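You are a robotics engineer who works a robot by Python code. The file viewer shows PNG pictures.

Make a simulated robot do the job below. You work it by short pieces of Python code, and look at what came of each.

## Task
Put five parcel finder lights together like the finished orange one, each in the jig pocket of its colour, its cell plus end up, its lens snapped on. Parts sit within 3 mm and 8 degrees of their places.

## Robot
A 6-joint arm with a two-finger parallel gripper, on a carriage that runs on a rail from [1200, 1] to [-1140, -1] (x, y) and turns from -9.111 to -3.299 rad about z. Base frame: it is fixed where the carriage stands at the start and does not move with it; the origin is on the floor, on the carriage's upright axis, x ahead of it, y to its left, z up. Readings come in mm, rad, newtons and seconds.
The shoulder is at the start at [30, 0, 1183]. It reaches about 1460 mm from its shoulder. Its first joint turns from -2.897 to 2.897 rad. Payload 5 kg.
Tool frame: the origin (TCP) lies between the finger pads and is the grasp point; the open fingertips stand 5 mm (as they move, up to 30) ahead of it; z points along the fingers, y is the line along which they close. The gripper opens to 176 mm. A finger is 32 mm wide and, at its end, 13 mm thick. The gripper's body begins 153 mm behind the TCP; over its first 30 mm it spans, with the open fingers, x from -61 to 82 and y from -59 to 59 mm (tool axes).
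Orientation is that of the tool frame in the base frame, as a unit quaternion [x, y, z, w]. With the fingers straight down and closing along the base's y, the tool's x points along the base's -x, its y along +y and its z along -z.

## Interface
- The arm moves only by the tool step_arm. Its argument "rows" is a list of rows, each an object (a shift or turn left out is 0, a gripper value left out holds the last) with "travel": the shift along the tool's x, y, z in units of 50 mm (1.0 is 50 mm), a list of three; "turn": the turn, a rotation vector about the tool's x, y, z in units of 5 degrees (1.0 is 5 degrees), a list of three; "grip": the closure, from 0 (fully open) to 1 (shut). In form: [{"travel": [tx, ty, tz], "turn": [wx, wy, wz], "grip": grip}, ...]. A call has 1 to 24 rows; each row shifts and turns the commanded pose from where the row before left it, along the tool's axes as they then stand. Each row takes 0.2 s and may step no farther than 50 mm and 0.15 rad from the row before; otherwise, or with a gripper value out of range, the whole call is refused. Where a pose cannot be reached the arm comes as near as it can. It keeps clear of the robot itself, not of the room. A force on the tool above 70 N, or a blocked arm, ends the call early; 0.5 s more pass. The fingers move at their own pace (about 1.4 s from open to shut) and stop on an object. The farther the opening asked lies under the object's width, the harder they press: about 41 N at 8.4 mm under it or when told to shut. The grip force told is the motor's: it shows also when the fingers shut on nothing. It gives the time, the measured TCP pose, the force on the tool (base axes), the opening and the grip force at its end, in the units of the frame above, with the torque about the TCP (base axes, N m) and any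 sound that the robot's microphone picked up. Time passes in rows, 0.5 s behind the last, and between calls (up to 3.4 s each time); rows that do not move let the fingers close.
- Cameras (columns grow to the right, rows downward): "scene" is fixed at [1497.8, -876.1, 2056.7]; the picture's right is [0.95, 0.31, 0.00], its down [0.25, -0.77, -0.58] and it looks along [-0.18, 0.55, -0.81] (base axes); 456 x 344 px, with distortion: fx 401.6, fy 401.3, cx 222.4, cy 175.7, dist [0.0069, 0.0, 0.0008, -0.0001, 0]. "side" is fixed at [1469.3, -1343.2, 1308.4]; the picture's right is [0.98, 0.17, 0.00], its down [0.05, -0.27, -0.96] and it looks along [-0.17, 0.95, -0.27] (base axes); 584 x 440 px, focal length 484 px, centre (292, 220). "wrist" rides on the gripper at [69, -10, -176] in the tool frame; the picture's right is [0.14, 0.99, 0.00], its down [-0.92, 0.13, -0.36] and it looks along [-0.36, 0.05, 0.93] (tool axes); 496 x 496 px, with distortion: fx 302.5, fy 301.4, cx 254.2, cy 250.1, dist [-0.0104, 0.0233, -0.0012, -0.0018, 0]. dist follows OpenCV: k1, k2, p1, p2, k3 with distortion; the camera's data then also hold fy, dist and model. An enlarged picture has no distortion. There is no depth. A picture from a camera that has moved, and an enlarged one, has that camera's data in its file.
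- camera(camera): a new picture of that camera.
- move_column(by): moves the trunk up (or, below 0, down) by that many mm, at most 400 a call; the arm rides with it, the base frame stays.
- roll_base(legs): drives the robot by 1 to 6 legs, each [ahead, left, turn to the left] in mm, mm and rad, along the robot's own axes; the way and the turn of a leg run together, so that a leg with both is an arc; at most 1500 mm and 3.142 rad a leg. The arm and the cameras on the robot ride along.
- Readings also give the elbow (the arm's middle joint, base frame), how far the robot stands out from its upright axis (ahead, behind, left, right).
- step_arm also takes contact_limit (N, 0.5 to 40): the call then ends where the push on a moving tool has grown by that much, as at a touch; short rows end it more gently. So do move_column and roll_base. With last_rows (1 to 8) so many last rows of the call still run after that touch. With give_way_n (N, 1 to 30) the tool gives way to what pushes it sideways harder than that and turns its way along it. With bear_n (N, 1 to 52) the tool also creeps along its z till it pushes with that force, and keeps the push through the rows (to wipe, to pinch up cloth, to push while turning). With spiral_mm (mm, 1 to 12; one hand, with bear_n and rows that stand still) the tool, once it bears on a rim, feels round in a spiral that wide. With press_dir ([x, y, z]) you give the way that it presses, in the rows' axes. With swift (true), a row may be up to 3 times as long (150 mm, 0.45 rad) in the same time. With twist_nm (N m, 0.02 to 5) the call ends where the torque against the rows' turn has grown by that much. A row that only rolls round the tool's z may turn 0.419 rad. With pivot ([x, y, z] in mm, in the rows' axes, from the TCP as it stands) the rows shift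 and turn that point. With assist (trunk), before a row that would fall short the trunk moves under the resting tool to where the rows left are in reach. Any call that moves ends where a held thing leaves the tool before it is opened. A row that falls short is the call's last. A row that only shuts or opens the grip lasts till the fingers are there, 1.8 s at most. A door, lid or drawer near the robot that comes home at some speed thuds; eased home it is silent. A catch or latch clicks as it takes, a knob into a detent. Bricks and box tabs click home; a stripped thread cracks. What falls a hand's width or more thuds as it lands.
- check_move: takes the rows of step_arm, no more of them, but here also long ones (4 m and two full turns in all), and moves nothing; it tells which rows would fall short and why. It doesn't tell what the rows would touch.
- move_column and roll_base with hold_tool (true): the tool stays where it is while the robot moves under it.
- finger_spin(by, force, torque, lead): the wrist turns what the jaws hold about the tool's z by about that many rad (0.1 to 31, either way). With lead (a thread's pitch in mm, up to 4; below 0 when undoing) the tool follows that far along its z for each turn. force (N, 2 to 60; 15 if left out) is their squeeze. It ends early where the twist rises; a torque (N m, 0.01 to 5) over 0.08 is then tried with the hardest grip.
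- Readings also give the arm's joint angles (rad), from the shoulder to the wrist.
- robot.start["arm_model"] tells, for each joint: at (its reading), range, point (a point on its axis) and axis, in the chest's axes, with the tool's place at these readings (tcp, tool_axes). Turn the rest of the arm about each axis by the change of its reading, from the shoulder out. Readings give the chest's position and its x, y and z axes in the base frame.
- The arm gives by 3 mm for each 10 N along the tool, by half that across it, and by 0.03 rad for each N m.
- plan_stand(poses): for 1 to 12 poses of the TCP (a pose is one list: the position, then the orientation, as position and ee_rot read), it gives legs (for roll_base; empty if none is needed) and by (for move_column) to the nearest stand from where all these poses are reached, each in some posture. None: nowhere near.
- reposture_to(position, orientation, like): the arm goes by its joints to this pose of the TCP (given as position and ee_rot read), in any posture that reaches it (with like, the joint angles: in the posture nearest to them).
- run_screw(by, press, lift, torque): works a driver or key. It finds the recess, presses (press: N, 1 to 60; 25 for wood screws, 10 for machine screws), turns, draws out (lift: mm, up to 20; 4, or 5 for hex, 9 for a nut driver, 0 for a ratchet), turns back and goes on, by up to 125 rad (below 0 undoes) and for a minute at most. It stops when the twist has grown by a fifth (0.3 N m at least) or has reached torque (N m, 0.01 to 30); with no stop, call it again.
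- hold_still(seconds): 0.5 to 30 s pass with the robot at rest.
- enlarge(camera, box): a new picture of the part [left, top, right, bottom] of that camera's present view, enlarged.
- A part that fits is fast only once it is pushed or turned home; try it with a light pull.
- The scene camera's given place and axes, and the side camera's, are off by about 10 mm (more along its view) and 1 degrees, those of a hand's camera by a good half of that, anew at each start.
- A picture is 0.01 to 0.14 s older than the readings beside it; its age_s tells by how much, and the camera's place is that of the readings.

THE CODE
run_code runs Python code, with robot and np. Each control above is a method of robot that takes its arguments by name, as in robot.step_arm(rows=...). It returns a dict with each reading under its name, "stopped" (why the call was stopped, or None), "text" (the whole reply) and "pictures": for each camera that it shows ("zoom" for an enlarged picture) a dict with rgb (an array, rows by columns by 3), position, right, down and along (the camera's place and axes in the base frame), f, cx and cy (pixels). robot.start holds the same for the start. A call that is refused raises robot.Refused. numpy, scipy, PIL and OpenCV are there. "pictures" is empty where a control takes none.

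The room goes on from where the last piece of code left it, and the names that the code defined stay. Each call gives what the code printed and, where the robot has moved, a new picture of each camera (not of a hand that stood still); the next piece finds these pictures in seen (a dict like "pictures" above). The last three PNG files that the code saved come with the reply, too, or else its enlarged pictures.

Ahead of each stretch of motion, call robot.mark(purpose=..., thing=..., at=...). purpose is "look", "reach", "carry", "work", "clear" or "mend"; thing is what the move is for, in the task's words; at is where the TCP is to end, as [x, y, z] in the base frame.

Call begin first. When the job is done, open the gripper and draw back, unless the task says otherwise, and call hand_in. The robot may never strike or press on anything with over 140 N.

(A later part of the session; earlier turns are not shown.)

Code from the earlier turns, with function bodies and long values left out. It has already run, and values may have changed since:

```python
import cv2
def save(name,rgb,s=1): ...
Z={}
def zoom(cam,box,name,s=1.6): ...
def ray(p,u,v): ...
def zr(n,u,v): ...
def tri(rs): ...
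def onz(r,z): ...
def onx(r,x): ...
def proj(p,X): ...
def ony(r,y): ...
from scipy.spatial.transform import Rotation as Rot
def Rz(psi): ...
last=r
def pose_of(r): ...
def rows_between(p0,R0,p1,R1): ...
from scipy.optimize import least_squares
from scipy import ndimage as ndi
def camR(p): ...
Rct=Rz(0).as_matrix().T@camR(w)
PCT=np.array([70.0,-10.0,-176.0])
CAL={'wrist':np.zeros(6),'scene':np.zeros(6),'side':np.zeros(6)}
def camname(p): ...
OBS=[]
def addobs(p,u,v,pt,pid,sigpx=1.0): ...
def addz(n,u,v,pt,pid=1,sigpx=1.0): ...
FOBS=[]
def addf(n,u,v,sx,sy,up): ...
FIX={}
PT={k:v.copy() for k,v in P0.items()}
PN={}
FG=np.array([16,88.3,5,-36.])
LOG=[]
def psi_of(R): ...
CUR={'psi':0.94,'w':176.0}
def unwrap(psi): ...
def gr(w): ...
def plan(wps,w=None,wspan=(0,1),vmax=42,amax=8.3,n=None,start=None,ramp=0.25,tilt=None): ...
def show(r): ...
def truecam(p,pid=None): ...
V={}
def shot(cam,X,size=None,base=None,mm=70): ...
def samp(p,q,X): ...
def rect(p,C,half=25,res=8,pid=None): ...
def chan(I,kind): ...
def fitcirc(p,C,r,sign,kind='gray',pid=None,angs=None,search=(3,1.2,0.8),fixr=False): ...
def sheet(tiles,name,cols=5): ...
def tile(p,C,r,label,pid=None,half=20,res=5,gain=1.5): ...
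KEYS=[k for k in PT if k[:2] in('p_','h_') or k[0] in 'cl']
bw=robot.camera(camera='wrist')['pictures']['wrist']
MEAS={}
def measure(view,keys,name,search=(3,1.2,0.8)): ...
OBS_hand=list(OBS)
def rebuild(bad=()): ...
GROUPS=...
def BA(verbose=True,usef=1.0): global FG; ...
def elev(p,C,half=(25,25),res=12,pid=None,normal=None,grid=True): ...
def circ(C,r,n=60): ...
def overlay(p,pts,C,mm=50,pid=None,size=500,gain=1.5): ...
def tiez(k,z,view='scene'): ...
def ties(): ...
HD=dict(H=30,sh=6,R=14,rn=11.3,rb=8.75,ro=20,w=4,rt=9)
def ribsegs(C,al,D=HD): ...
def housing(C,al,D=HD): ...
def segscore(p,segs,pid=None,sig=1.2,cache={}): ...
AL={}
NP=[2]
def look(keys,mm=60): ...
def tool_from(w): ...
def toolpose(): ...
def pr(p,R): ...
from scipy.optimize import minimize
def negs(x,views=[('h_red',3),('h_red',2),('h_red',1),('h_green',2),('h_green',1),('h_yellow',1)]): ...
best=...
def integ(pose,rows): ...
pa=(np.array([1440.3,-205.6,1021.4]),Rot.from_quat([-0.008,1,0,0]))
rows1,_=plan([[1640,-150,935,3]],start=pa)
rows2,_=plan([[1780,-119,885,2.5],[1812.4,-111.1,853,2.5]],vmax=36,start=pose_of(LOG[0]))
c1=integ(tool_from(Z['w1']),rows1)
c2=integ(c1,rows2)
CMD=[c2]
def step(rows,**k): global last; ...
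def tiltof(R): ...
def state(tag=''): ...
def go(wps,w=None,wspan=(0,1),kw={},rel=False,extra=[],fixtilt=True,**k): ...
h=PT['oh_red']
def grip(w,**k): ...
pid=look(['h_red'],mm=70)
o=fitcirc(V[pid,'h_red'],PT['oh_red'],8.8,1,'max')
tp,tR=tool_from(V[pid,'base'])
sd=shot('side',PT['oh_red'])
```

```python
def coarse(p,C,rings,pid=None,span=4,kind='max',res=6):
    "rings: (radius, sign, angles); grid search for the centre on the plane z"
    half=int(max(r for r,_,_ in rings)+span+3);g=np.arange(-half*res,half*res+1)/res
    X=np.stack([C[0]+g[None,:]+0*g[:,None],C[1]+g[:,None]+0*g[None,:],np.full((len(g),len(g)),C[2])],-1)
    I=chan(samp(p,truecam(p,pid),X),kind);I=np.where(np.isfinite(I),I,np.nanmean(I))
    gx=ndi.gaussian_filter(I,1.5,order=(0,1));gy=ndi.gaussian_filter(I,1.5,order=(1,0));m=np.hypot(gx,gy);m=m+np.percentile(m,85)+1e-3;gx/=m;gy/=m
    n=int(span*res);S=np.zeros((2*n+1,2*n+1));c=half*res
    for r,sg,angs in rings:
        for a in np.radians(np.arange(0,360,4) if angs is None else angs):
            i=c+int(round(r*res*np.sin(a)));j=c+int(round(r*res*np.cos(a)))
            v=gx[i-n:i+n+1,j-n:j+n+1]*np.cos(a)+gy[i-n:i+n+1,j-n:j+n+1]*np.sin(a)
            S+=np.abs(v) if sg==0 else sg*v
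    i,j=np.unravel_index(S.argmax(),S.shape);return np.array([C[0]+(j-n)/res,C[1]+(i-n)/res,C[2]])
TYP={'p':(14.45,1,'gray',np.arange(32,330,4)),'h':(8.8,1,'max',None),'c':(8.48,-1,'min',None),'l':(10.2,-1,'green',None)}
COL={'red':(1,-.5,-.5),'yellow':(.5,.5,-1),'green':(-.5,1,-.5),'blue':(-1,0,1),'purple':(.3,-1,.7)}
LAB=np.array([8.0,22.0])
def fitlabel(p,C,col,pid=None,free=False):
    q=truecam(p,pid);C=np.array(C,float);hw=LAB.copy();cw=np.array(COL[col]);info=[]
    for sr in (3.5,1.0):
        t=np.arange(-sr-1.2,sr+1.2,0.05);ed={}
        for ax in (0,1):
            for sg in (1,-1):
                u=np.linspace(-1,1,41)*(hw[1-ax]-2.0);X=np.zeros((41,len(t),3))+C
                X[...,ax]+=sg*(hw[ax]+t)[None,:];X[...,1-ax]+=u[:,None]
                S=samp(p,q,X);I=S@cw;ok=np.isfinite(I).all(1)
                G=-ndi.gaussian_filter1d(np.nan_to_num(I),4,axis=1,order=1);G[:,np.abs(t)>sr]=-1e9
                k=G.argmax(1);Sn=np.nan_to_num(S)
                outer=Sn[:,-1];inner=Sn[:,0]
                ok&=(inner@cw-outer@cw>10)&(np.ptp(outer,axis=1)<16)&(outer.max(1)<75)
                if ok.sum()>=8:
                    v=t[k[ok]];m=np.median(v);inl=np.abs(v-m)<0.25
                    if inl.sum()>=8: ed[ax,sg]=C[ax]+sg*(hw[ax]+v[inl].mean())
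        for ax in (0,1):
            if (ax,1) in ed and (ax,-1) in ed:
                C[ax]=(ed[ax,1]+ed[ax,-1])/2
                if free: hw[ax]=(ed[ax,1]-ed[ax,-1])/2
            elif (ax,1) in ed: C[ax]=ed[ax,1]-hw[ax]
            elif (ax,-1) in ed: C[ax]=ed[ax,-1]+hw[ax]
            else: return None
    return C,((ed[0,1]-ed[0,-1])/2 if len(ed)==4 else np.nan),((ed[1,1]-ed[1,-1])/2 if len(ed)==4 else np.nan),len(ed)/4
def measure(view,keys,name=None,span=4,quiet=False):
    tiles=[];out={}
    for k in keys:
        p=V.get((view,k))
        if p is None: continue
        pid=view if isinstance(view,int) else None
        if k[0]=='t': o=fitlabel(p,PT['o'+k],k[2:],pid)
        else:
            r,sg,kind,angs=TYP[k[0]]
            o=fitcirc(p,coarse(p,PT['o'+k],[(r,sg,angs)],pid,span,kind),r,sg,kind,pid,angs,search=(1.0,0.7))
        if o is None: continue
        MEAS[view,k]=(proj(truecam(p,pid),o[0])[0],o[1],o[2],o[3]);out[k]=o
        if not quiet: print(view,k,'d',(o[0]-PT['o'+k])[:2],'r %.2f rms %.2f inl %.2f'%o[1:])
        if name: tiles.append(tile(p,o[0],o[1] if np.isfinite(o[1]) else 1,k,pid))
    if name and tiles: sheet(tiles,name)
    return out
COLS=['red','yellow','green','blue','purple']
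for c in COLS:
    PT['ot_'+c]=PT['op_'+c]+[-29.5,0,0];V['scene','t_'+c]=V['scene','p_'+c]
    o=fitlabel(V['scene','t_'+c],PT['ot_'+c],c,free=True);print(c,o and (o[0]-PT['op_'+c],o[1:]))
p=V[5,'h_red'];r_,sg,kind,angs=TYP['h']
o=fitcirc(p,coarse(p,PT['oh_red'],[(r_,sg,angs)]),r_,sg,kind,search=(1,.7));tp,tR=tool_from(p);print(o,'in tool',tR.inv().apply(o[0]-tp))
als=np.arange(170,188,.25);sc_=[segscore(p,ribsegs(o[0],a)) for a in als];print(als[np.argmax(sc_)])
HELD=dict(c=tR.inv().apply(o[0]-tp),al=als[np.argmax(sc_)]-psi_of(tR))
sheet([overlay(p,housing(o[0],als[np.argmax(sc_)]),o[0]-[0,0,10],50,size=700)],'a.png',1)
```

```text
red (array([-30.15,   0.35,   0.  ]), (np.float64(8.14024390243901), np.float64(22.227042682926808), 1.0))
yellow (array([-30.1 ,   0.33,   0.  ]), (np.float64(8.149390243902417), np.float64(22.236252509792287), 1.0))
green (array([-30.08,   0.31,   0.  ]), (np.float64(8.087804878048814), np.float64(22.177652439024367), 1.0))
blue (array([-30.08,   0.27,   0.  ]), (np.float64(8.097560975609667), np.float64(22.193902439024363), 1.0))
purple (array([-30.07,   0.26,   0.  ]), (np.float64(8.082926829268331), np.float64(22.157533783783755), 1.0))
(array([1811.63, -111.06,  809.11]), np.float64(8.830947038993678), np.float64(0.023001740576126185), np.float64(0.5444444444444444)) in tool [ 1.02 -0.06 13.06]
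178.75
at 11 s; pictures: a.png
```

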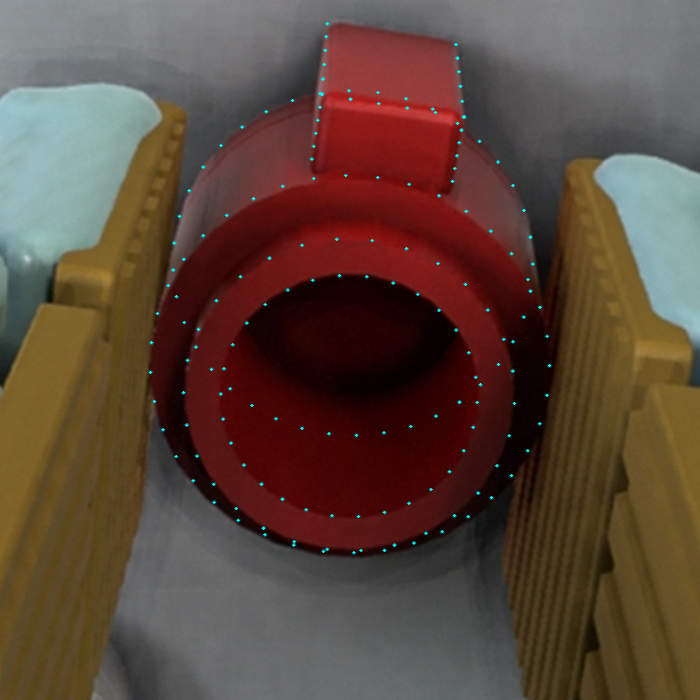

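```python
LAB=np.array([8.05,22.1]);TYP['h']=(8.8,1,'gray',None)
for c in COLS: PT['ot_'+c]=PT['op_'+c]+[-30.1,0,0.4]
measure('scene',['t_'+c for c in COLS],quiet=True)
GROUPS.append(['ot_'+c for c in COLS])
OFF=np.array([1.2,-0.8,0.7])   # rest pose minus tracked command
CMD[0]=(CMD[0][0]+OFF,Rot.from_rotvec([.003,0.0007,.004])*CMD[0][1])
pk=PT['op_red'];ps1=0.1-HELD['al']+360
tgt=pk+[0,0,10+30]-Rz(ps1).apply(HELD['c']);print(tgt,ps1)
p0=CMD[0][0]
wps=[[p0[0]-4,p0[1]+4,872,24],[1690,45,888,90],[tgt[0]+6,tgt[1]-6,874,160],[*tgt,ps1]]
rows,Q=plan(wps,start=CMD[0],n=24);print(Q.round(1));print(robot.check_move(rows=rows)['text'])
```

```text
[1544.16  212.02  850.07] 181.56514121152975
[[1812.5 -111.   828.9    2.6]
 [1812.  -110.5  844.2    8.4]
 [1810.5 -109.   863.    16.6]
 [1808.3 -106.8  872.4   24.9]
 [1802.6  -99.8  876.2   33.1]
 [1792.1  -86.2  879.4   41.4]
 [1777.8  -67.5  882.1   49.6]
 [1760.8  -45.4  884.3   57.9]
 [1742.3  -21.3  886.    66.1]
 [1723.3    3.2  887.1   74.3]
 [1705.    26.4  887.8   82.6]
 [1688.4   47.   888.    90.8]
 [1671.    67.8  887.7   99.1]
 [1651.4   90.9  887.1  107.3]
 [1630.7  114.9  886.   115.6]
 [1610.1  138.6  884.6  123.8]
 [1590.8  160.6  882.8  132.1]
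 [1574.   179.7  880.6  140.3]
 [1560.6  194.7  878.1  148.6]
 [1552.   204.1  875.2  156.8]
 [1548.   208.2  870.7  165.1]
 [1545.3  210.9  861.3  173.3]
 [1544.3  211.9  853.4  179.1]
 [1544.2  212.   850.1  181.6]]
every row is in reach
at 11 s; pictures: scene, wrist, side
```

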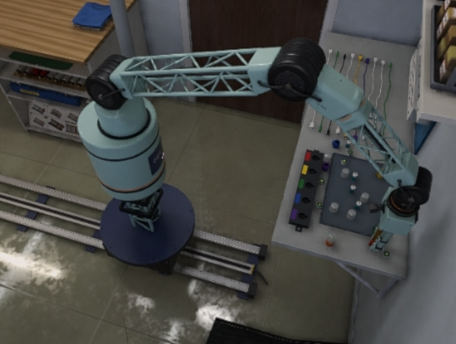

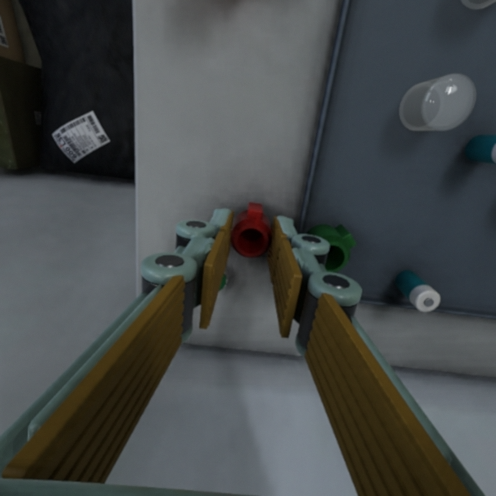

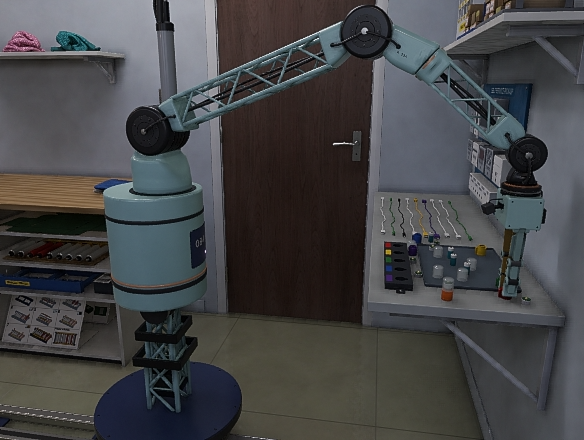

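```python
robot.mark(purpose='carry',thing='red housing',at=[float(tgt[0]),float(tgt[1]),828.0])
r=go(wps,n=24)
ks=['p_red','p_yellow','p_green','t_red','t_yellow','t_green','h_purple','h_blue','l1','l2','l3','cA']
pid=look(ks,mm=64);measure(pid,ks,'m.png')
```

```text
t 15.8 pos [1545.3, 213.6, 849.7] psi -178.85 F [0.4, 0.5, -1.0] M [0.02, 0.0, -0.02] w 28.1 gf 16.3 stop None j [-0.276, 0.826, 0.0, 1.888, -0.012, 0.428, -2.859]
    ["joints allow a turn about the tool's z of: [5.76, 0.0]"]
   rest [1545.08  212.91  849.58] psi 181.02 tilt [-4.24 -1.06] | minus cmd [ 0.91  0.89 -0.49] [-4.24 -1.08 -9.51]
   err [ 0.91  0.89 -0.49] -0.55 24 rows
6 p_red d [1.31 0.81] r 14.27 rms 0.19 inl 0.36
6 p_yellow d [-1.97 -2.57] r 14.55 rms 0.03 inl 0.89
6 p_green d [-1.95 -2.99] r 14.54 rms 0.03 inl 1.00
6 t_yellow d [-2.   -2.64] r nan rms nan inl 0.50
6 t_green d [-2.1  -3.01] r 8.10 rms 22.21 inl 1.00
6 h_purple d [-1.65 -2.28] r 8.88 rms 0.03 inl 1.00
6 h_blue d [-1.22 -1.72] r 8.87 rms 0.02 inl 1.00
6 l2 d [-1.09 -2.13] r 10.21 rms 0.02 inl 1.00
6 l3 d [-1.66 -2.74] r 10.26 rms 0.04 inl 1.00
at 16 s; pictures: scene, wrist, side, m.png
```

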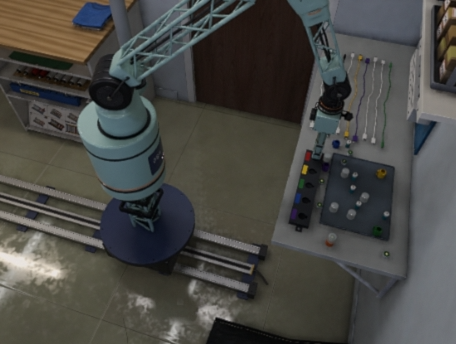

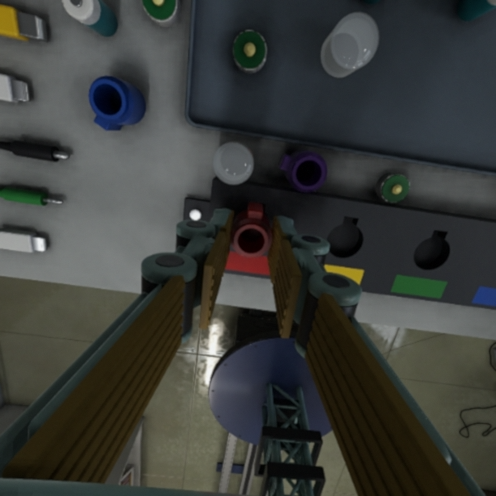

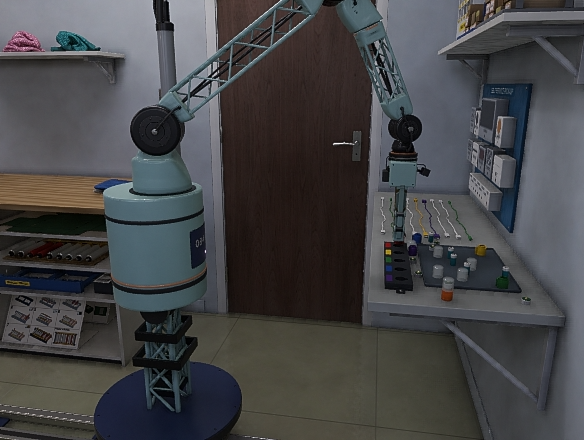

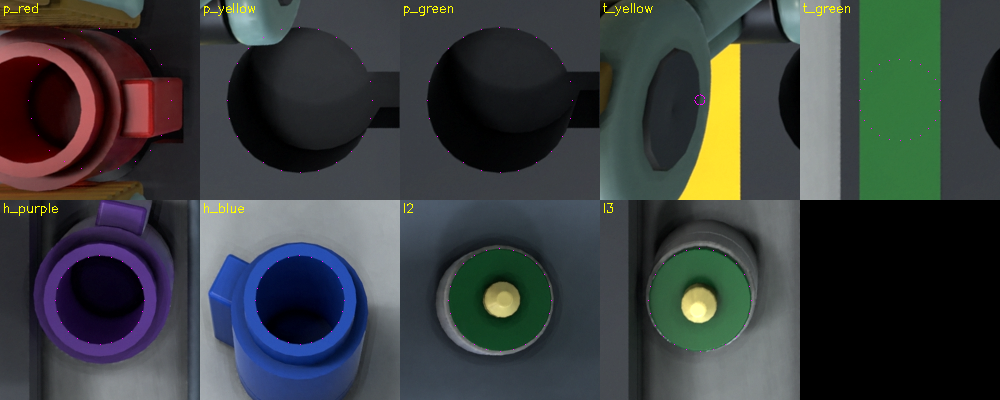

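```python
import inspect
POSESIG=np.array([.0012]*3+[.7]*3)
def BA(verbose=True,usef=1.0):
    global FG
    pts=sorted({o['pt'] for o in OBS if o['pt'] not in FIX}); pi={k:i for i,k in enumerate(pts)}
    pids=sorted({o['pid'] for o in OBS if o['pid'] is not None}); qi={k:i for i,k in enumerate(pids)}
    cams=['wrist','scene','side']
    x0=np.concatenate([CAL[c] for c in cams]+[FG]+[PT[k] for k in pts]+[PN.get(k,np.zeros(6)) for k in pids])
    O=np.array([o['o'] for o in OBS]);Rr=np.array([o['R'] for o in OBS]);XY=np.array([o['xy'] for o in OBS]);SG=np.array([o['sig'] for o in OBS])
    ci=np.array([cams.index(o['cam']) for o in OBS]); ii=np.array([pi.get(o['pt'],-1) for o in OBS]); jj=np.array([qi.get(o['pid'],-1) for o in OBS])
    fx=np.array([FIX.get(o['pt'],np.zeros(3)) for o in OBS]); Pi=np.array([PT[k] for k in pts])
    gs=[[pi[k] for k in g if k in pi] for g in GROUPS]
    zt=[(pi[a],pi[b],d) for a,b,d in [('ocA','ocB',-4),('ol2','ol4',4),('oh_yellow','oh_red',4),('ot_red','op_red',0.4)] if a in pi and b in pi]
    lp=[(pi['ot_'+c],pi['op_'+c]) for c in COLS]
    def res(x,split=False):
        C=x[:18].reshape(3,6);fg=x[18:22];P=x[22:22+3*len(pts)].reshape(-1,3);Q=np.vstack([x[22+3*len(pts):].reshape(-1,6),np.zeros(6)])
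        X=np.where(ii[:,None]>=0,P[ii],fx)
        Oc=O+np.einsum('nij,nj->ni',Rr,C[ci,3:])+Q[jj,3:]
        d=X-Oc; d=np.einsum('nji,nj->ni',Rot.from_rotvec(Q[:,:3]).as_matrix()[jj],d)
        Xc=np.einsum('nji,nj->ni',Rr,d)
        Xc=np.einsum('nji,nj->ni',Rot.from_rotvec(C[:,:3]).as_matrix()[ci],Xc)
        e=(Xc[:,:2]/Xc[:,2:]-XY)
        r=[(e/SG[:,None]).ravel()]
        Xt=np.array([[sx*fg[0],sy*fg[1],fg[3] if up else fg[2]] for _,sx,sy,up in FOBS])
        Xf=Rot.from_rotvec(C[0,:3]).inv().apply((Xt-PCT)@Rct-C[0,3:])
        ef=Xf[:,:2]/Xf[:,2:]-np.array([f[0] for f in FOBS])
        r.append((ef/0.004).ravel()*usef)
        r.append((fg-[16,88.3,5,-36])/[0.7,0.7,1.0,5])
        r.append((C/np.array([[.008]*3+[4]*3,[.014]*3+[8,8,14],[.014]*3+[8,8,14]])).ravel())
        r.append((Q[:-1]/POSESIG).ravel())
        r.append(((P-Pi)/50).ravel())
        for g in gs: r.append((P[g,2]-P[g,2].mean())/0.07)
        r.append((np.diff(P[gs[0],:2],2,axis=0)/0.05).ravel())
        r.append(np.array([(P[a,2]-P[b,2]-d_)/0.2 for a,b,d_ in zt]))
        dl=np.array([P[a,:2]-P[b,:2] for a,b in lp]);r.append(((dl-dl.mean(0))/0.03).ravel())
        r.append(np.array([(np.linalg.norm(P[gs[0][0]]-P[gs[0][-1]])-288)/0.5]))
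        if split: return e*Xc[:,2:],ef*Xf[:,2:]
        return np.concatenate(r)
    s=least_squares(res,x0,loss='soft_l1',f_scale=1.5,x_scale='jac',max_nfev=40)
    x=s.x
    for i,c in enumerate(cams): CAL[c]=x[6*i:6*i+6]
    FG=x[18:22]
    for k in pts: PT[k]=x[22+3*pi[k]:25+3*pi[k]]
    for k in pids: PN[k]=x[22+3*len(pts)+6*qi[k]:][:6]
    e,ef=res(x,True)
    for o,ee in zip(OBS,e): o['e']=ee
    if verbose:
        for i,c in enumerate(cams): print(c,np.degrees(CAL[c][:3]),CAL[c][3:],'rms mm',np.sqrt((e[ci==i]**2).mean()).round(2))
        print('FG',FG,'rms',np.sqrt((ef**2).mean()).round(2))
        print('big',[(o['cam'],o['pid'],o['pt'],o['e'].round(1)) for o in OBS if np.abs(o['e']).max()>0.35])
        for k in pids[-6:]: print('pose',k,PN[k][:3]*1000,PN[k][3:])
    return s
BAD=set()
def rebuild():
    OBS.clear()
    OBS.extend([o for o in OBS_hand if o['pt'] in ('ft0','ft1')])
    for (view,k),(uv,r,rms,inl) in MEAS.items():
        if (view,k) in BAD or inl<(0.5 if k[0]=='t' else 0.8 if view!='side' else 0.6): continue
        p=V[view,k];o=addobs(p,uv[0],uv[1],'o'+k,view if isinstance(view,int) else None,sigpx=0.35 if not isinstance(view,int) else 0.5)
        if k[0]=='c': o['sig']*=1.6
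for v in (1,2):
    for c in ('purple','blue','green'):
        V[v,'t_'+c]=V[v,'p_'+c]
measure(2,['t_purple','t_blue']);measure(1,['t_purple'])
rebuild();s=BA()
def truetool(p,pid):
    "tool pose in the map's frame, by way of the located wrist camera"
    q=truecam(p,pid);Rc=camR(q);c=CAL['wrist'];Rn=Rc@Rot.from_rotvec(c[:3]).as_matrix().T;on=q['position']-Rn@c[3:]
    Rt=Rn@Rct.T;return on-Rt@PCT,Rot.from_matrix(Rt)
def heldfit(p,pid,c,kind):
    tp,tR=truetool(p,pid);C=tp+tR.apply(c);r_,sg,ch,angs=TYP[kind]
    o=fitcirc(p,coarse(p,C,[(r_,sg,angs)],pid,3,ch),r_,sg,ch,pid,angs,search=(1,.7))
    return o,tR.inv().apply(o[0]-tp),tp,tR
tp,tR=truetool(V[4,'h_red'],4);HELD['c']=tR.inv().apply(PT['oh_red']-tp);print('at grasp',HELD['c'])
o,c,tp,tR=heldfit(V[6,'p_red'],6,HELD['c'],'h');print(o,c);pr(tp,tR)
als=np.arange(-6,6,.25);al=als[np.argmax([segscore(V[6,'p_red'],ribsegs(o[0],a),6) for a in als])]
bot=o[0]+tR.apply([0,0,30]);print('bottom',bot,'pocket',PT['op_red'],'rib',al)
for k in KEYS: print(k,PT['o'+k],end='; ')
sd=shot('side',PT['op_red']+[0,0,10]);sc=shot('scene',PT['op_red']+[0,0,10])
pts=housing(o[0],al)+[circ(PT['op_red'],14.45)]
sheet([overlay(V[6,'p_red'],pts,bot+[0,0,10],55,6),overlay(sd,pts,bot,55),overlay(sc,pts,bot,55)],'a.png',3)
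```

```text
2 t_purple d [ 0.08 -0.01] r nan rms nan inl 0.75
2 t_blue d [ 0.1  -0.06] r 8.03 rms 22.05 inl 1.00
1 t_purple d [ 0.01 -0.11] r 8.06 rms 22.08 inl 1.00
wrist [-0.21 -0.05  0.04] [2.36 1.31 4.09] rms mm 0.02
scene [0.88 0.   0.28] [ -2.54  -0.8  -23.31] rms mm 0.05
side [ 0.2  -0.23 -0.2 ] [ 1.59 -1.94  0.22] rms mm 0.1
FG [ 15.83  88.72   5.08 -36.9 ] rms 0.46
big [('side', None, 'ft0', array([0.4, 0. ]))]
pose 1 [ 0.11 -0.55 -0.95] [ 0.34 -0.08  0.14]
pose 2 [-0.72  0.14  0.72] [-0.26 -0.4  -0.26]
pose 3 [0.09 0.5  0.38] [-0.79  0.06  0.3 ]
pose 4 [ 0.44 -0.29 -0.9 ] [0.34 0.06 0.41]
pose 6 [ 0.37 -0.1   0.45] [ 0.15  0.38 -0.86]
at grasp [ 1.36 -0.84 12.85]
(array([1546.55,  213.48,  835.85]), np.float64(8.810899433146734), np.float64(0.028323057112568495), np.float64(1.0)) [ 1.29 -0.19 12.86]
  tool [1545.25  213.32  848.7 ] psi -178.95 tilt mrad [-3.87 -1.17]
bottom [1546.58  213.37  805.85] pocket [1544.25  210.59  797.94] rib -0.75
p_red [1544.25  210.59  797.94]; p_yellow [1544.38  138.63  797.95]; p_green [1544.51   66.67  797.95]; p_blue [1544.65   -5.29  797.95]; p_purple [1544.79  -77.26  797.94]; cA [1662.96  328.3   812.33]; cB [1706.47  160.93  816.33]; cC [1706.6    96.93  816.33]; cD [1735.26   30.06  816.33]; cE [1836.17   14.34  816.33]; l1 [1677.88  290.82  790.77]; l2 [1660.02  231.88  794.77]; l3 [1589.39  108.71  790.78]; l4 [1598.63   -4.12  790.77]; l5 [1853.66 -134.98  790.77]; h_blue [1616.55  314.95  809.95]; h_purple [1592.21  180.73  809.94]; h_yellow [1809.13  211.37  813.95]; h_green [1814.64  -58.61  813.95]; h_red [1811.68 -111.89  809.95];
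at 16 s; pictures: a.png
```

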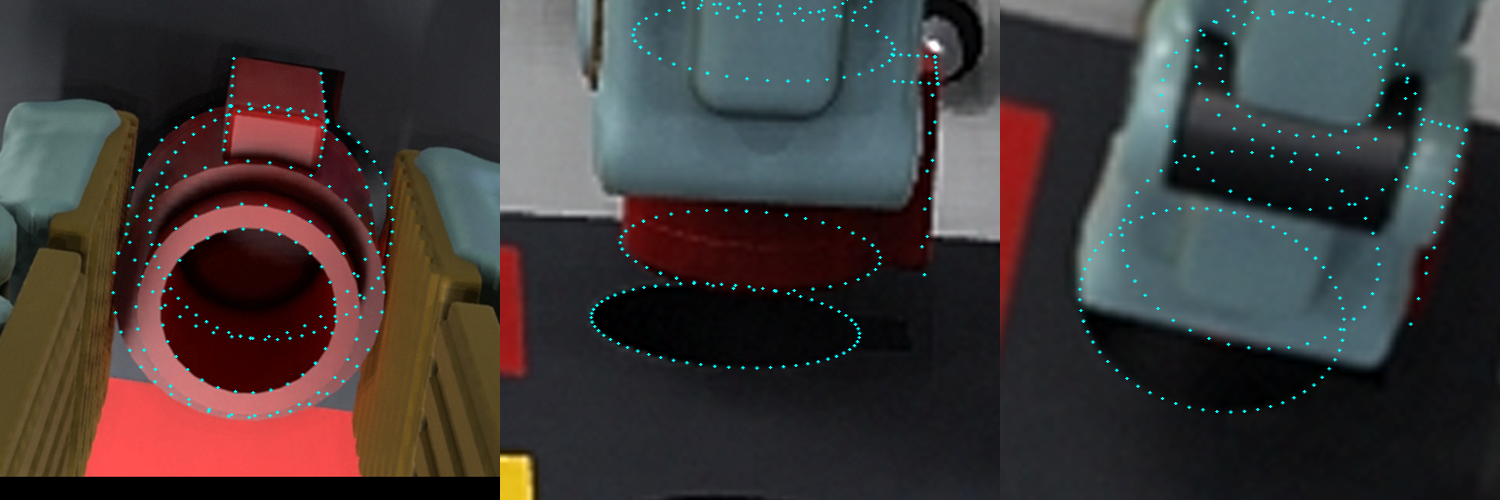

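```python
def drows(deltas,dpsi=0,dtilt=(0,0),w=None):
    "world shifts, one a row; the turn is spread over the first rows"
    p,R=CMD[0];rows=[];n=len(deltas);m=max(1,min(n,2))
    for i,d in enumerate(deltas):
        R1=Rot.from_rotvec(np.array([dtilt[0],dtilt[1],np.radians(dpsi)])/m)*R if i<m else R
        rows.append(rows_between(p,R,p+np.array(d,float),R1));p=p+np.array(d,float);R=R1
    if w is not None: rows[0]['grip']=gr(w)
    return rows
def locate(pid):
    "place the wrist camera of this look in the map (map and mount held fixed)"
    ob=[(k,MEAS[v,k]) for (v,k) in MEAS if v==pid and (v,k) not in BAD and MEAS[v,k][3]>=(0.5 if k[0]=='t' else 0.8)]
    def f(x,split=False):
        PN[pid]=x;e=[]
        for k,m in ob:
            q=truecam(V[pid,k],pid);dep=(PT['o'+k]-q['position'])@q['along'];e.append((proj(q,PT['o'+k])[0]-m[0])*dep/q['f'])
        e=np.array(e).reshape(-1,2)
        return e if split else np.r_[e.ravel()/0.05,x/POSESIG]
    s=least_squares(f,np.zeros(6),loss='soft_l1',f_scale=1.5,x_scale=POSESIG);e=f(s.x,True)
    print('  located',pid,'n',len(ob),'rot',s.x[:3]*1000,'shift',s.x[3:],'max res %.2f'%(np.abs(e).max() if len(ob) else -1),[k for (k,_),ee in zip(ob,e) if np.abs(ee).max()>.2])
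def look(keys,mm=60,extra={}):
    NP[0]+=1;pid=NP[0];b=robot.camera(camera='wrist')['pictures']['wrist'];V[pid,'base']=b
    for k in keys: V[pid,k]=shot('wrist',PT['o'+k],base=b,mm=mm)
    tp,tR=tool_from(b);V[pid,'hand']=shot('wrist',tp+tR.apply([0,0,24]),base=b,mm=66)
    measure(pid,keys,quiet=True);locate(pid);return pid
d=PT['op_red']+[0,0,1.5]-bot
step(drows([[d[0]*.7,d[1]*.7,d[2]*.4],[d[0]*.3,d[1]*.3,d[2]*.6]],dpsi=0.85,dtilt=-tiltof(tR)[:2]));state()
pid=look(['p_yellow','p_green','t_green','h_purple','h_blue','l2','l3'])
def check_h(pid,c_,quiet=False):
    o,c,tp,tR=heldfit(V[pid,'hand'],pid,HELD['c'],'h');pr(tp,tR)
    als=np.arange(-6,6,.25);al=als[np.argmax([segscore(V[pid,'hand'],ribsegs(o[0],a),pid) for a in als])]
    bot=o[0]+tR.apply([0,0,30]);print('  in hand',c,'r %.2f inl %.2f'%(o[1],o[3]),'bottom - pocket',bot-PT['op_'+c_],'rib',al)
    return o,bot,al,tp,tR
o,bot,al,tp,tR=check_h(pid,'red')
```

```text
t 16.5 pos [1542.2, 211.5, 841.7] psi -177.82 F [0.4, 0.9, 0.1] M [-0.01, 0.0, -0.02] w 28.1 gf 15.5 stop None j [-0.269, 0.831, 0.0, 1.895, 0.009, 0.415, -2.902]
    ["joints allow a turn about the tool's z of: [5.934, 0.0]"]
   rest [1541.24  210.86  841.74] psi 182.20 tilt [4.79 2.8 ] | minus cmd [-0.58  1.62 -1.93] [ 0.92  1.62 -3.75]
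  located 7 n 7 rot [-0.95  0.01 -0.82] shift [ 1.35 -0.55  0.82] max res 0.03 []
  tool [1542.58  210.21  842.57] psi -177.85 tilt mrad [3.84 2.81]
  in hand [ 1.3  -0.21 12.85] r 8.80 inl 1.00 bottom - pocket [-0.49  0.03  1.77] rib 0.75
at 17 s; pictures: scene, wrist, side, 152_zoom.png, 153_zoom.png, 154_zoom.png
```

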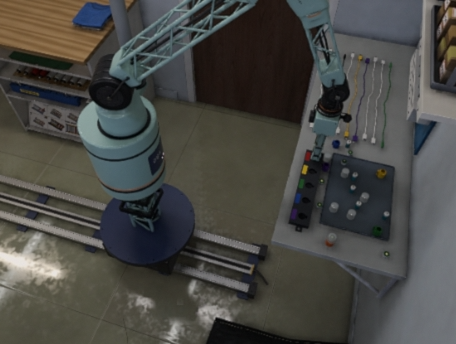

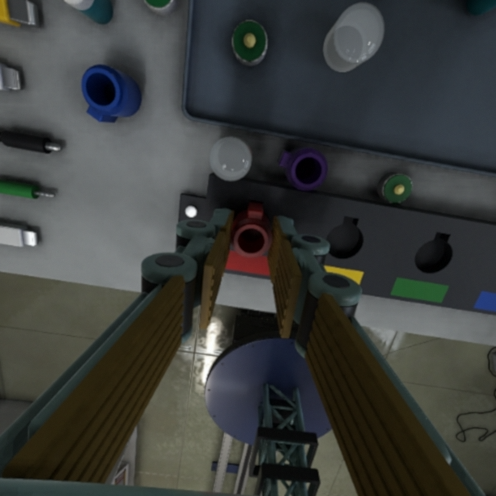

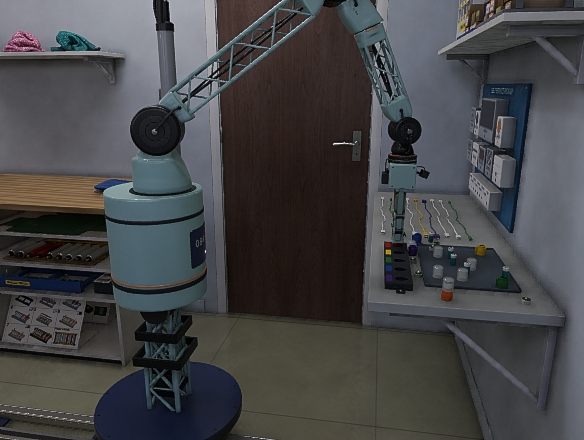

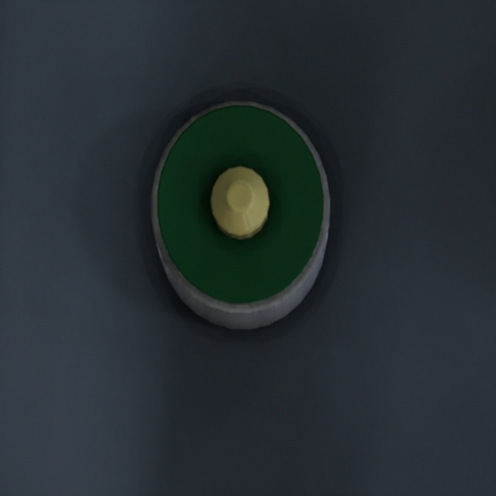

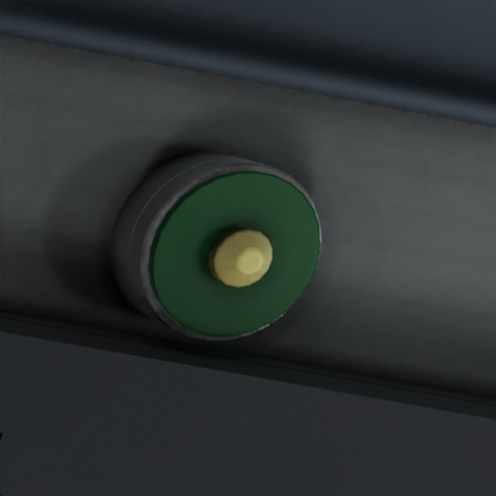

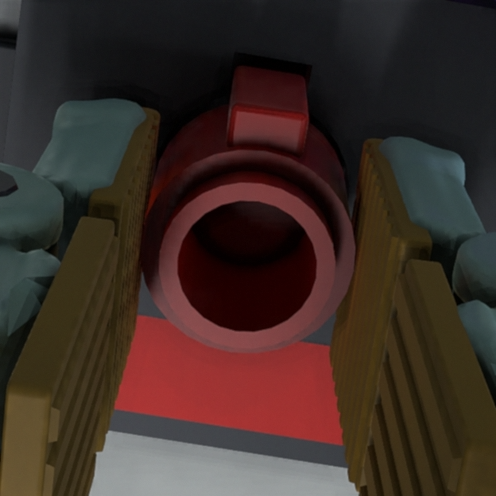

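```python
r=step(drows([[0.45,0,-0.5],[0,0,-1.3],[0,0,-2],[0,0,-3],[0,0,-3],[0,0,-2.5],[0,0,-1.5],[0,0,-0.7]]),contact_limit=6);state()
pid=look(['p_yellow','p_green','t_green','h_purple','h_blue','l2','l3'])
o,bot,al,tp,tR=check_h(pid,'red')
sd=shot('side',PT['op_red']+[0,0,10]);pts=housing(o[0],al)+[circ(PT['op_red'],14.45)]
sheet([overlay(V[pid,'hand'],pts,bot+[0,0,10],55,pid),overlay(sd,[],bot+[0,0,15],55)],'a.png',2)
```

```text
t 18.2 pos [1542.3, 211.1, 837.2] psi -177.82 F [-1.9, -0.3, 1.1] M [-0.07, 0.1, -0.02] w 28.1 gf 15.4 stop stopped in row 6: the force on the tool changed by as much as was asked; the commanded pose now lies on the row's line, as far along as the tool got j [-0.269, 0.84, 0.0, 1.894, 0.009, 0.412, -2.901]
    ["joints allow a turn about the tool's z of: [5.934, 0.0]", "stopped in row 6: the force on the tool changed by as much as was asked; the commanded pose now lies on the row's line, as far along as the tool got"]
   rest [1541.25  210.88  835.61] psi 182.28 tilt [2.6  3.42] | minus cmd [-1.02  1.63  6.44] [-1.27  2.23 -2.32]
  located 8 n 7 rot [ 0.07  0.41 -3.14] shift [ 0.89 -0.76  1.09] max res 0.05 []
  tool [1542.04  210.34  836.72] psi -177.90 tilt mrad [2.68 3.82]
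  in hand [-1.62 -0.27 12.86] r 8.85 inl 0.56 bottom - pocket [-4.    0.08 -4.08] rib 1.25
at 18 s; pictures: scene, wrist, side, a.png
```

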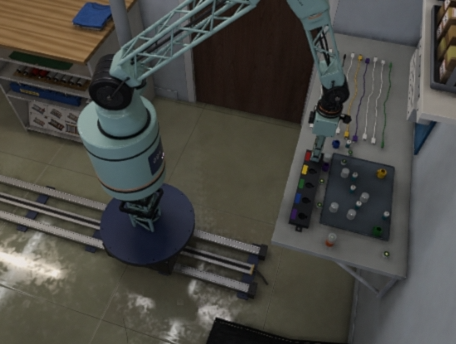

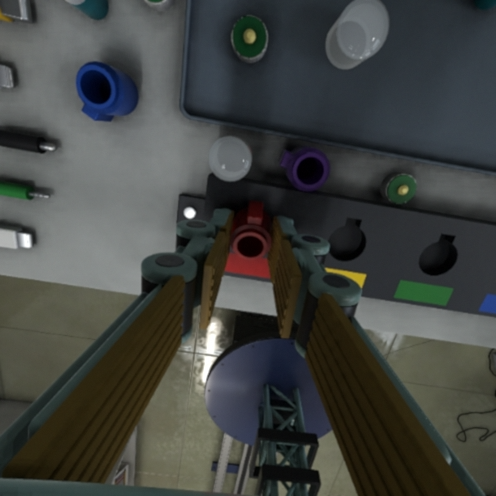

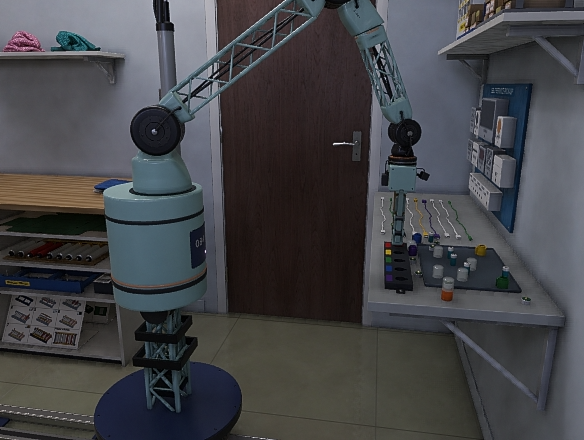

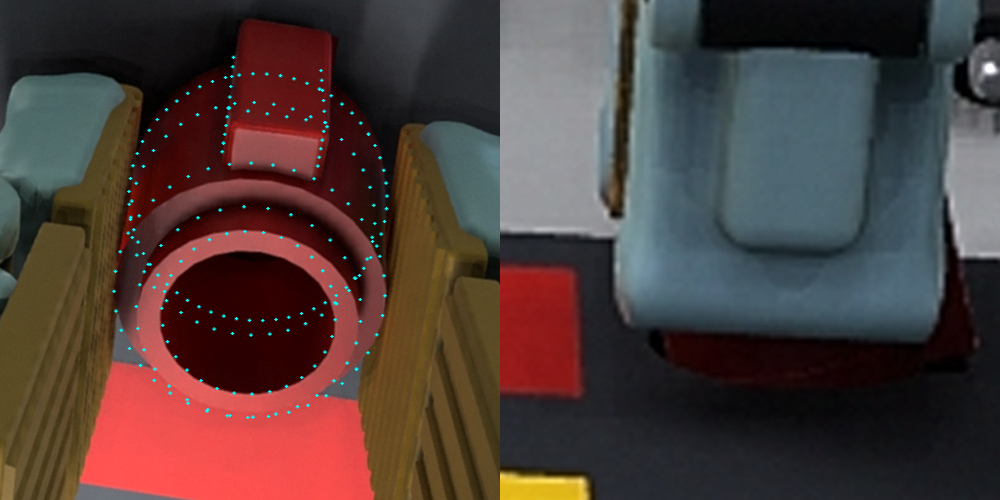

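```python
p7=V[7,'hand'];p8=V[8,'hand']
T=np.clip(rect(p7,PT['op_red']+[12,0,0],14,35,7).astype(float)*3,0,255).astype(np.uint8).copy()
for y in np.arange(-8,9,1): cv2.line(T,(T.shape[1]-(30 if y==0 else 12),int((14-y)*35)),(T.shape[1],int((14-y)*35)),(255,255,0),1)
for x in np.arange(12,26,1): cv2.line(T,(int((x+2)*35),0),(int((x+2)*35),30 if x%5==0 else 12),(255,255,0),1)
save('a.png',T)
T=np.clip(rect(p8,PT['op_red']+[12,0,0],14,35,8).astype(float)*3,0,255).astype(np.uint8).copy();save('b.png',T)
sheet([overlay(sd,[circ(PT['op_red'],14.45)],PT['op_red']+[0,0,6],50,size=600,gain=2.5),overlay(shot('scene',PT['op_red']),[circ(PT['op_red'],14.45)],PT['op_red']+[0,0,6],60,size=600,gain=2.5)],'c.png',2)
```

```text
at 18 s; pictures: a.png, b.png, c.png
```

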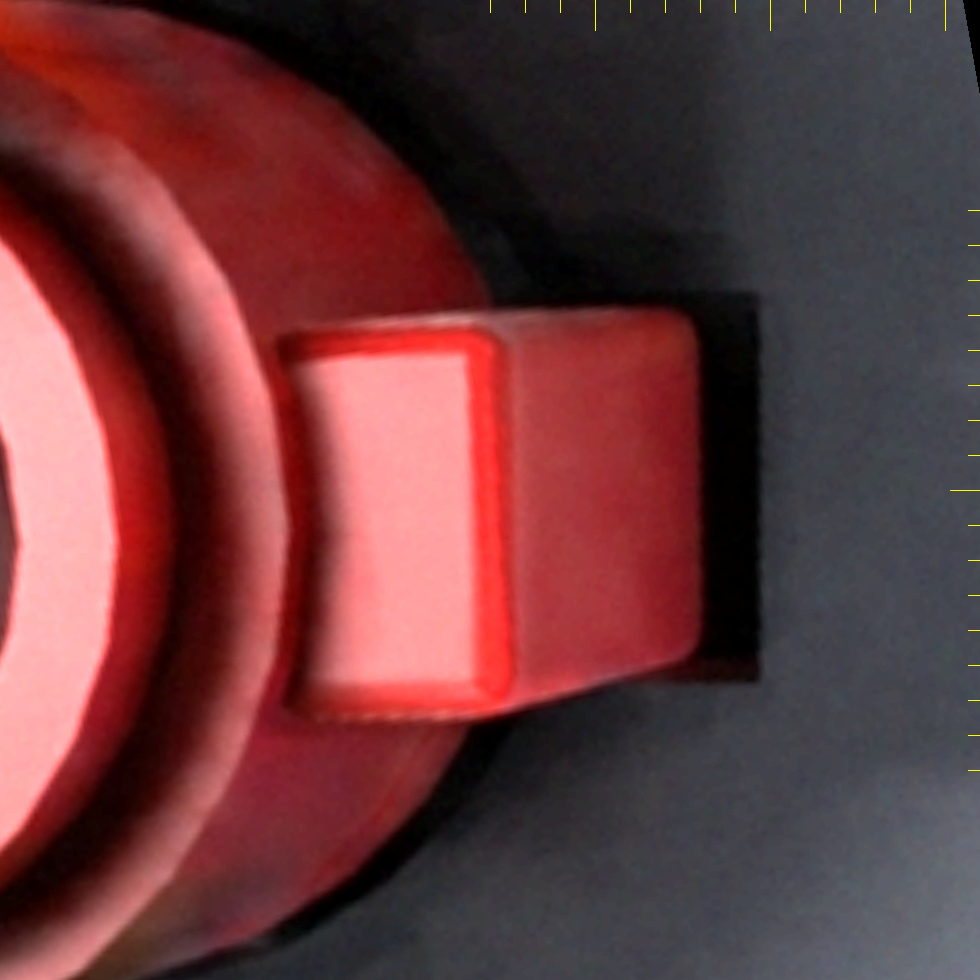

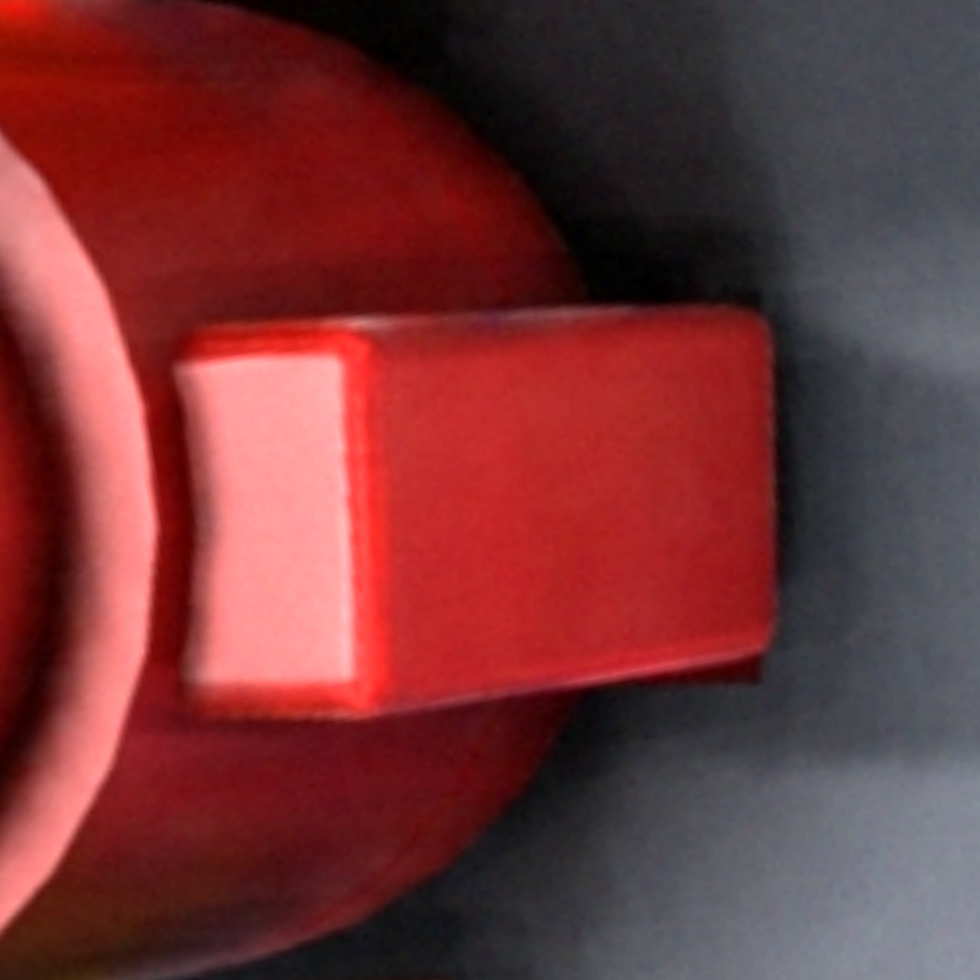

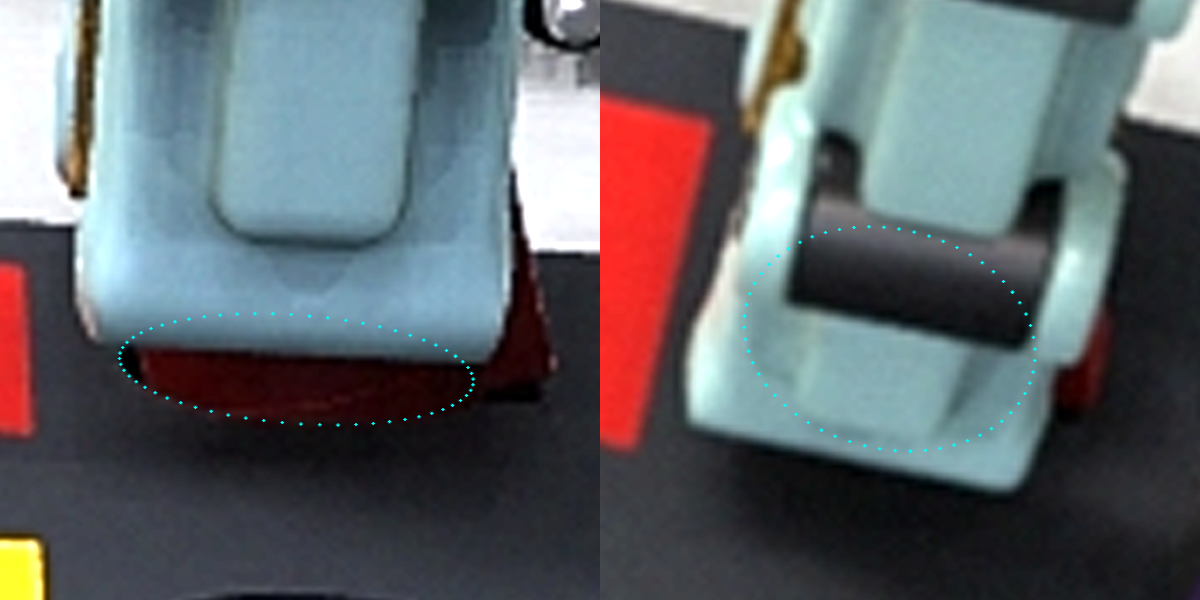

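```python
HD.update(ro=19.0,w=5.0,rt=8.0)
def hmodel(full=True):
    "edge segments in the housing's frame: origin at the top centre, x along the rib"
    S={}
    def ring(r,z,a0=0,a1=360,st=15):
        a=np.radians(np.arange(a0,a1+1,st));P=np.stack([r*np.cos(a),r*np.sin(a),z+0*a],-1)*[1.004,1.004,1];return list(zip(P[:-1],P[1:]))
    S['bore']=ring(8.8,0);S['neck']=ring(11.3,0);S['sh']=ring(14,-6);S['shn']=ring(14,-6,-75,75);S['bot']=ring(14,-30,25,70)+ring(14,-30,-70,-25)
    A=np.array
    S['ribv']=[(A([19,s*5,-8.5]),A([19,s*5,-29.5])) for s in(1,-1)]
    S['ribb']=[(A([19,-4.5,-30]),A([19,4.5,-30]))]
    S['ribt']=[(A([14,s*5,-8]),A([18.5,s*5,-8])) for s in(1,-1)]
    return S
HM=hmodel()
def xf(segs,x):
    R=Rot.from_euler('xyz',x[3:],degrees=True);return [(x[:3]+R.apply(a),x[:3]+R.apply(b)) for a,b in segs]
def edgefit(items,x0,prior=None,its=(1.5,1.0,0.6,0.4)):
    "items: (picture,pid,segments); ICP on the strongest colour edge across each segment"
    x=np.array(x0,float)
    for sr in its:
        obs=[]
        for p,pid,segs in items:
            q=truecam(p,pid);im=np.sqrt(p['rgb'].astype(np.float32)+4)
            for a,b in segs:
                n_=max(1,int(np.linalg.norm(b-a)/2.5))
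                for t in (np.arange(n_)+.5)/n_:
                    m=a+(b-a)*t;(A,B),=xf([(m-(b-a)/n_*.4,m+(b-a)/n_*.4)],x);uv=proj(q,np.array([A,B]));d=uv[1]-uv[0];n=np.array([-d[1],d[0]])/np.linalg.norm(d)
                    sc=q['f']/((A-q['position'])@q['along']);ts=np.arange(-sr*sc-4,sr*sc+4,.25)
                    G=uv[0]+np.linspace(0,1,7)[:,None,None]*d+ts[None,:,None]*n
                    I=np.stack([ndi.map_coordinates(im[...,c],[G[...,1],G[...,0]],order=1).mean(0) for c in range(3)],-1)
                    g=np.linalg.norm(ndi.gaussian_filter1d(I,4,axis=0,order=1),axis=1);g[np.abs(ts)>sr*sc]=0;k=g.argmax()
                    if g[k]>0.03: obs.append((q,m,uv.mean(0)+ts[k]*n,n,sc))
        Ms=np.array([o[1] for o in obs])
        def f(x):
            X=x[:3]+Rot.from_euler('xyz',x[3:],degrees=True).apply(Ms)
            e=np.array([(proj(o[0],Xi)[0]-o[2])@o[3]/o[4] for o,Xi in zip(obs,X)])/0.08
            return e if prior is None else np.r_[e,(x-prior[0])/prior[1]]
        s=least_squares(f,x,loss='cauchy',f_scale=max(1,sr*2));x=s.x
    e=f(x)[:len(obs)]*0.08
    return x,(np.abs(e)<0.2).mean(),len(obs)
def drawm(segs,x): return [np.linspace(a,b,max(2,int(np.linalg.norm(b-a)/2))) for a,b in xf(segs,x)]
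WS=HM['bore']+HM['neck']+HM['shn']+HM['bot']+HM['ribv']+HM['ribb']+HM['ribt']
x7,f7,n7=edgefit([(p7,7,WS)],[*(PT['op_red']+[-.4,0,31.77]),0,0,.7],its=(.6,.4,.3));print(x7[:3]-PT['op_red'],x7[3:],f7,n7)
res_=[]
for th in (-10,-13,-16):
    for z in (26,28):
        x8,f8,n8=edgefit([(p8,8,WS),(sd,None,HM['ribv'][1:])],[*(PT['op_red']+[-4+(z-26)*.36,0,z]),0,th,1],its=(2,1.2,.6,.4));res_.append((f8,x8));print(x8[:3]-PT['op_red'],x8[3:],f8,n8)
x8=max(res_,key=lambda t:t[0])[1]
sheet([overlay(p7,drawm(WS,x7),x7[:3]-[0,0,15],45,7),overlay(p8,drawm(WS,x8),x8[:3]-[0,0,15],45,8),overlay(sd,drawm(WS,x8),x8[:3]-[0,0,20],55,gain=2.5)],'a.png',3)
```

```text
[-0.72 -0.12 30.89] [ 0.07 -0.22  1.45] 0.9411764705882353 85
[-5.17 -0.09 25.53] [  0.33 -14.29   0.84] 0.7741935483870968 93
[-5.18 -0.09 25.49] [  0.25 -14.28   0.92] 0.7849462365591398 93
[-5.18 -0.09 25.48] [  0.06 -14.32   1.11] 0.7849462365591398 93
[-5.17 -0.09 25.53] [  0.27 -14.28   0.88] 0.7849462365591398 93
[-5.18 -0.09 25.52] [  0.11 -14.32   1.06] 0.7956989247311828 93
[-5.16 -0.09 25.55] [  0.22 -14.28   0.93] 0.7849462365591398 93
at 18 s; pictures: a.png
```

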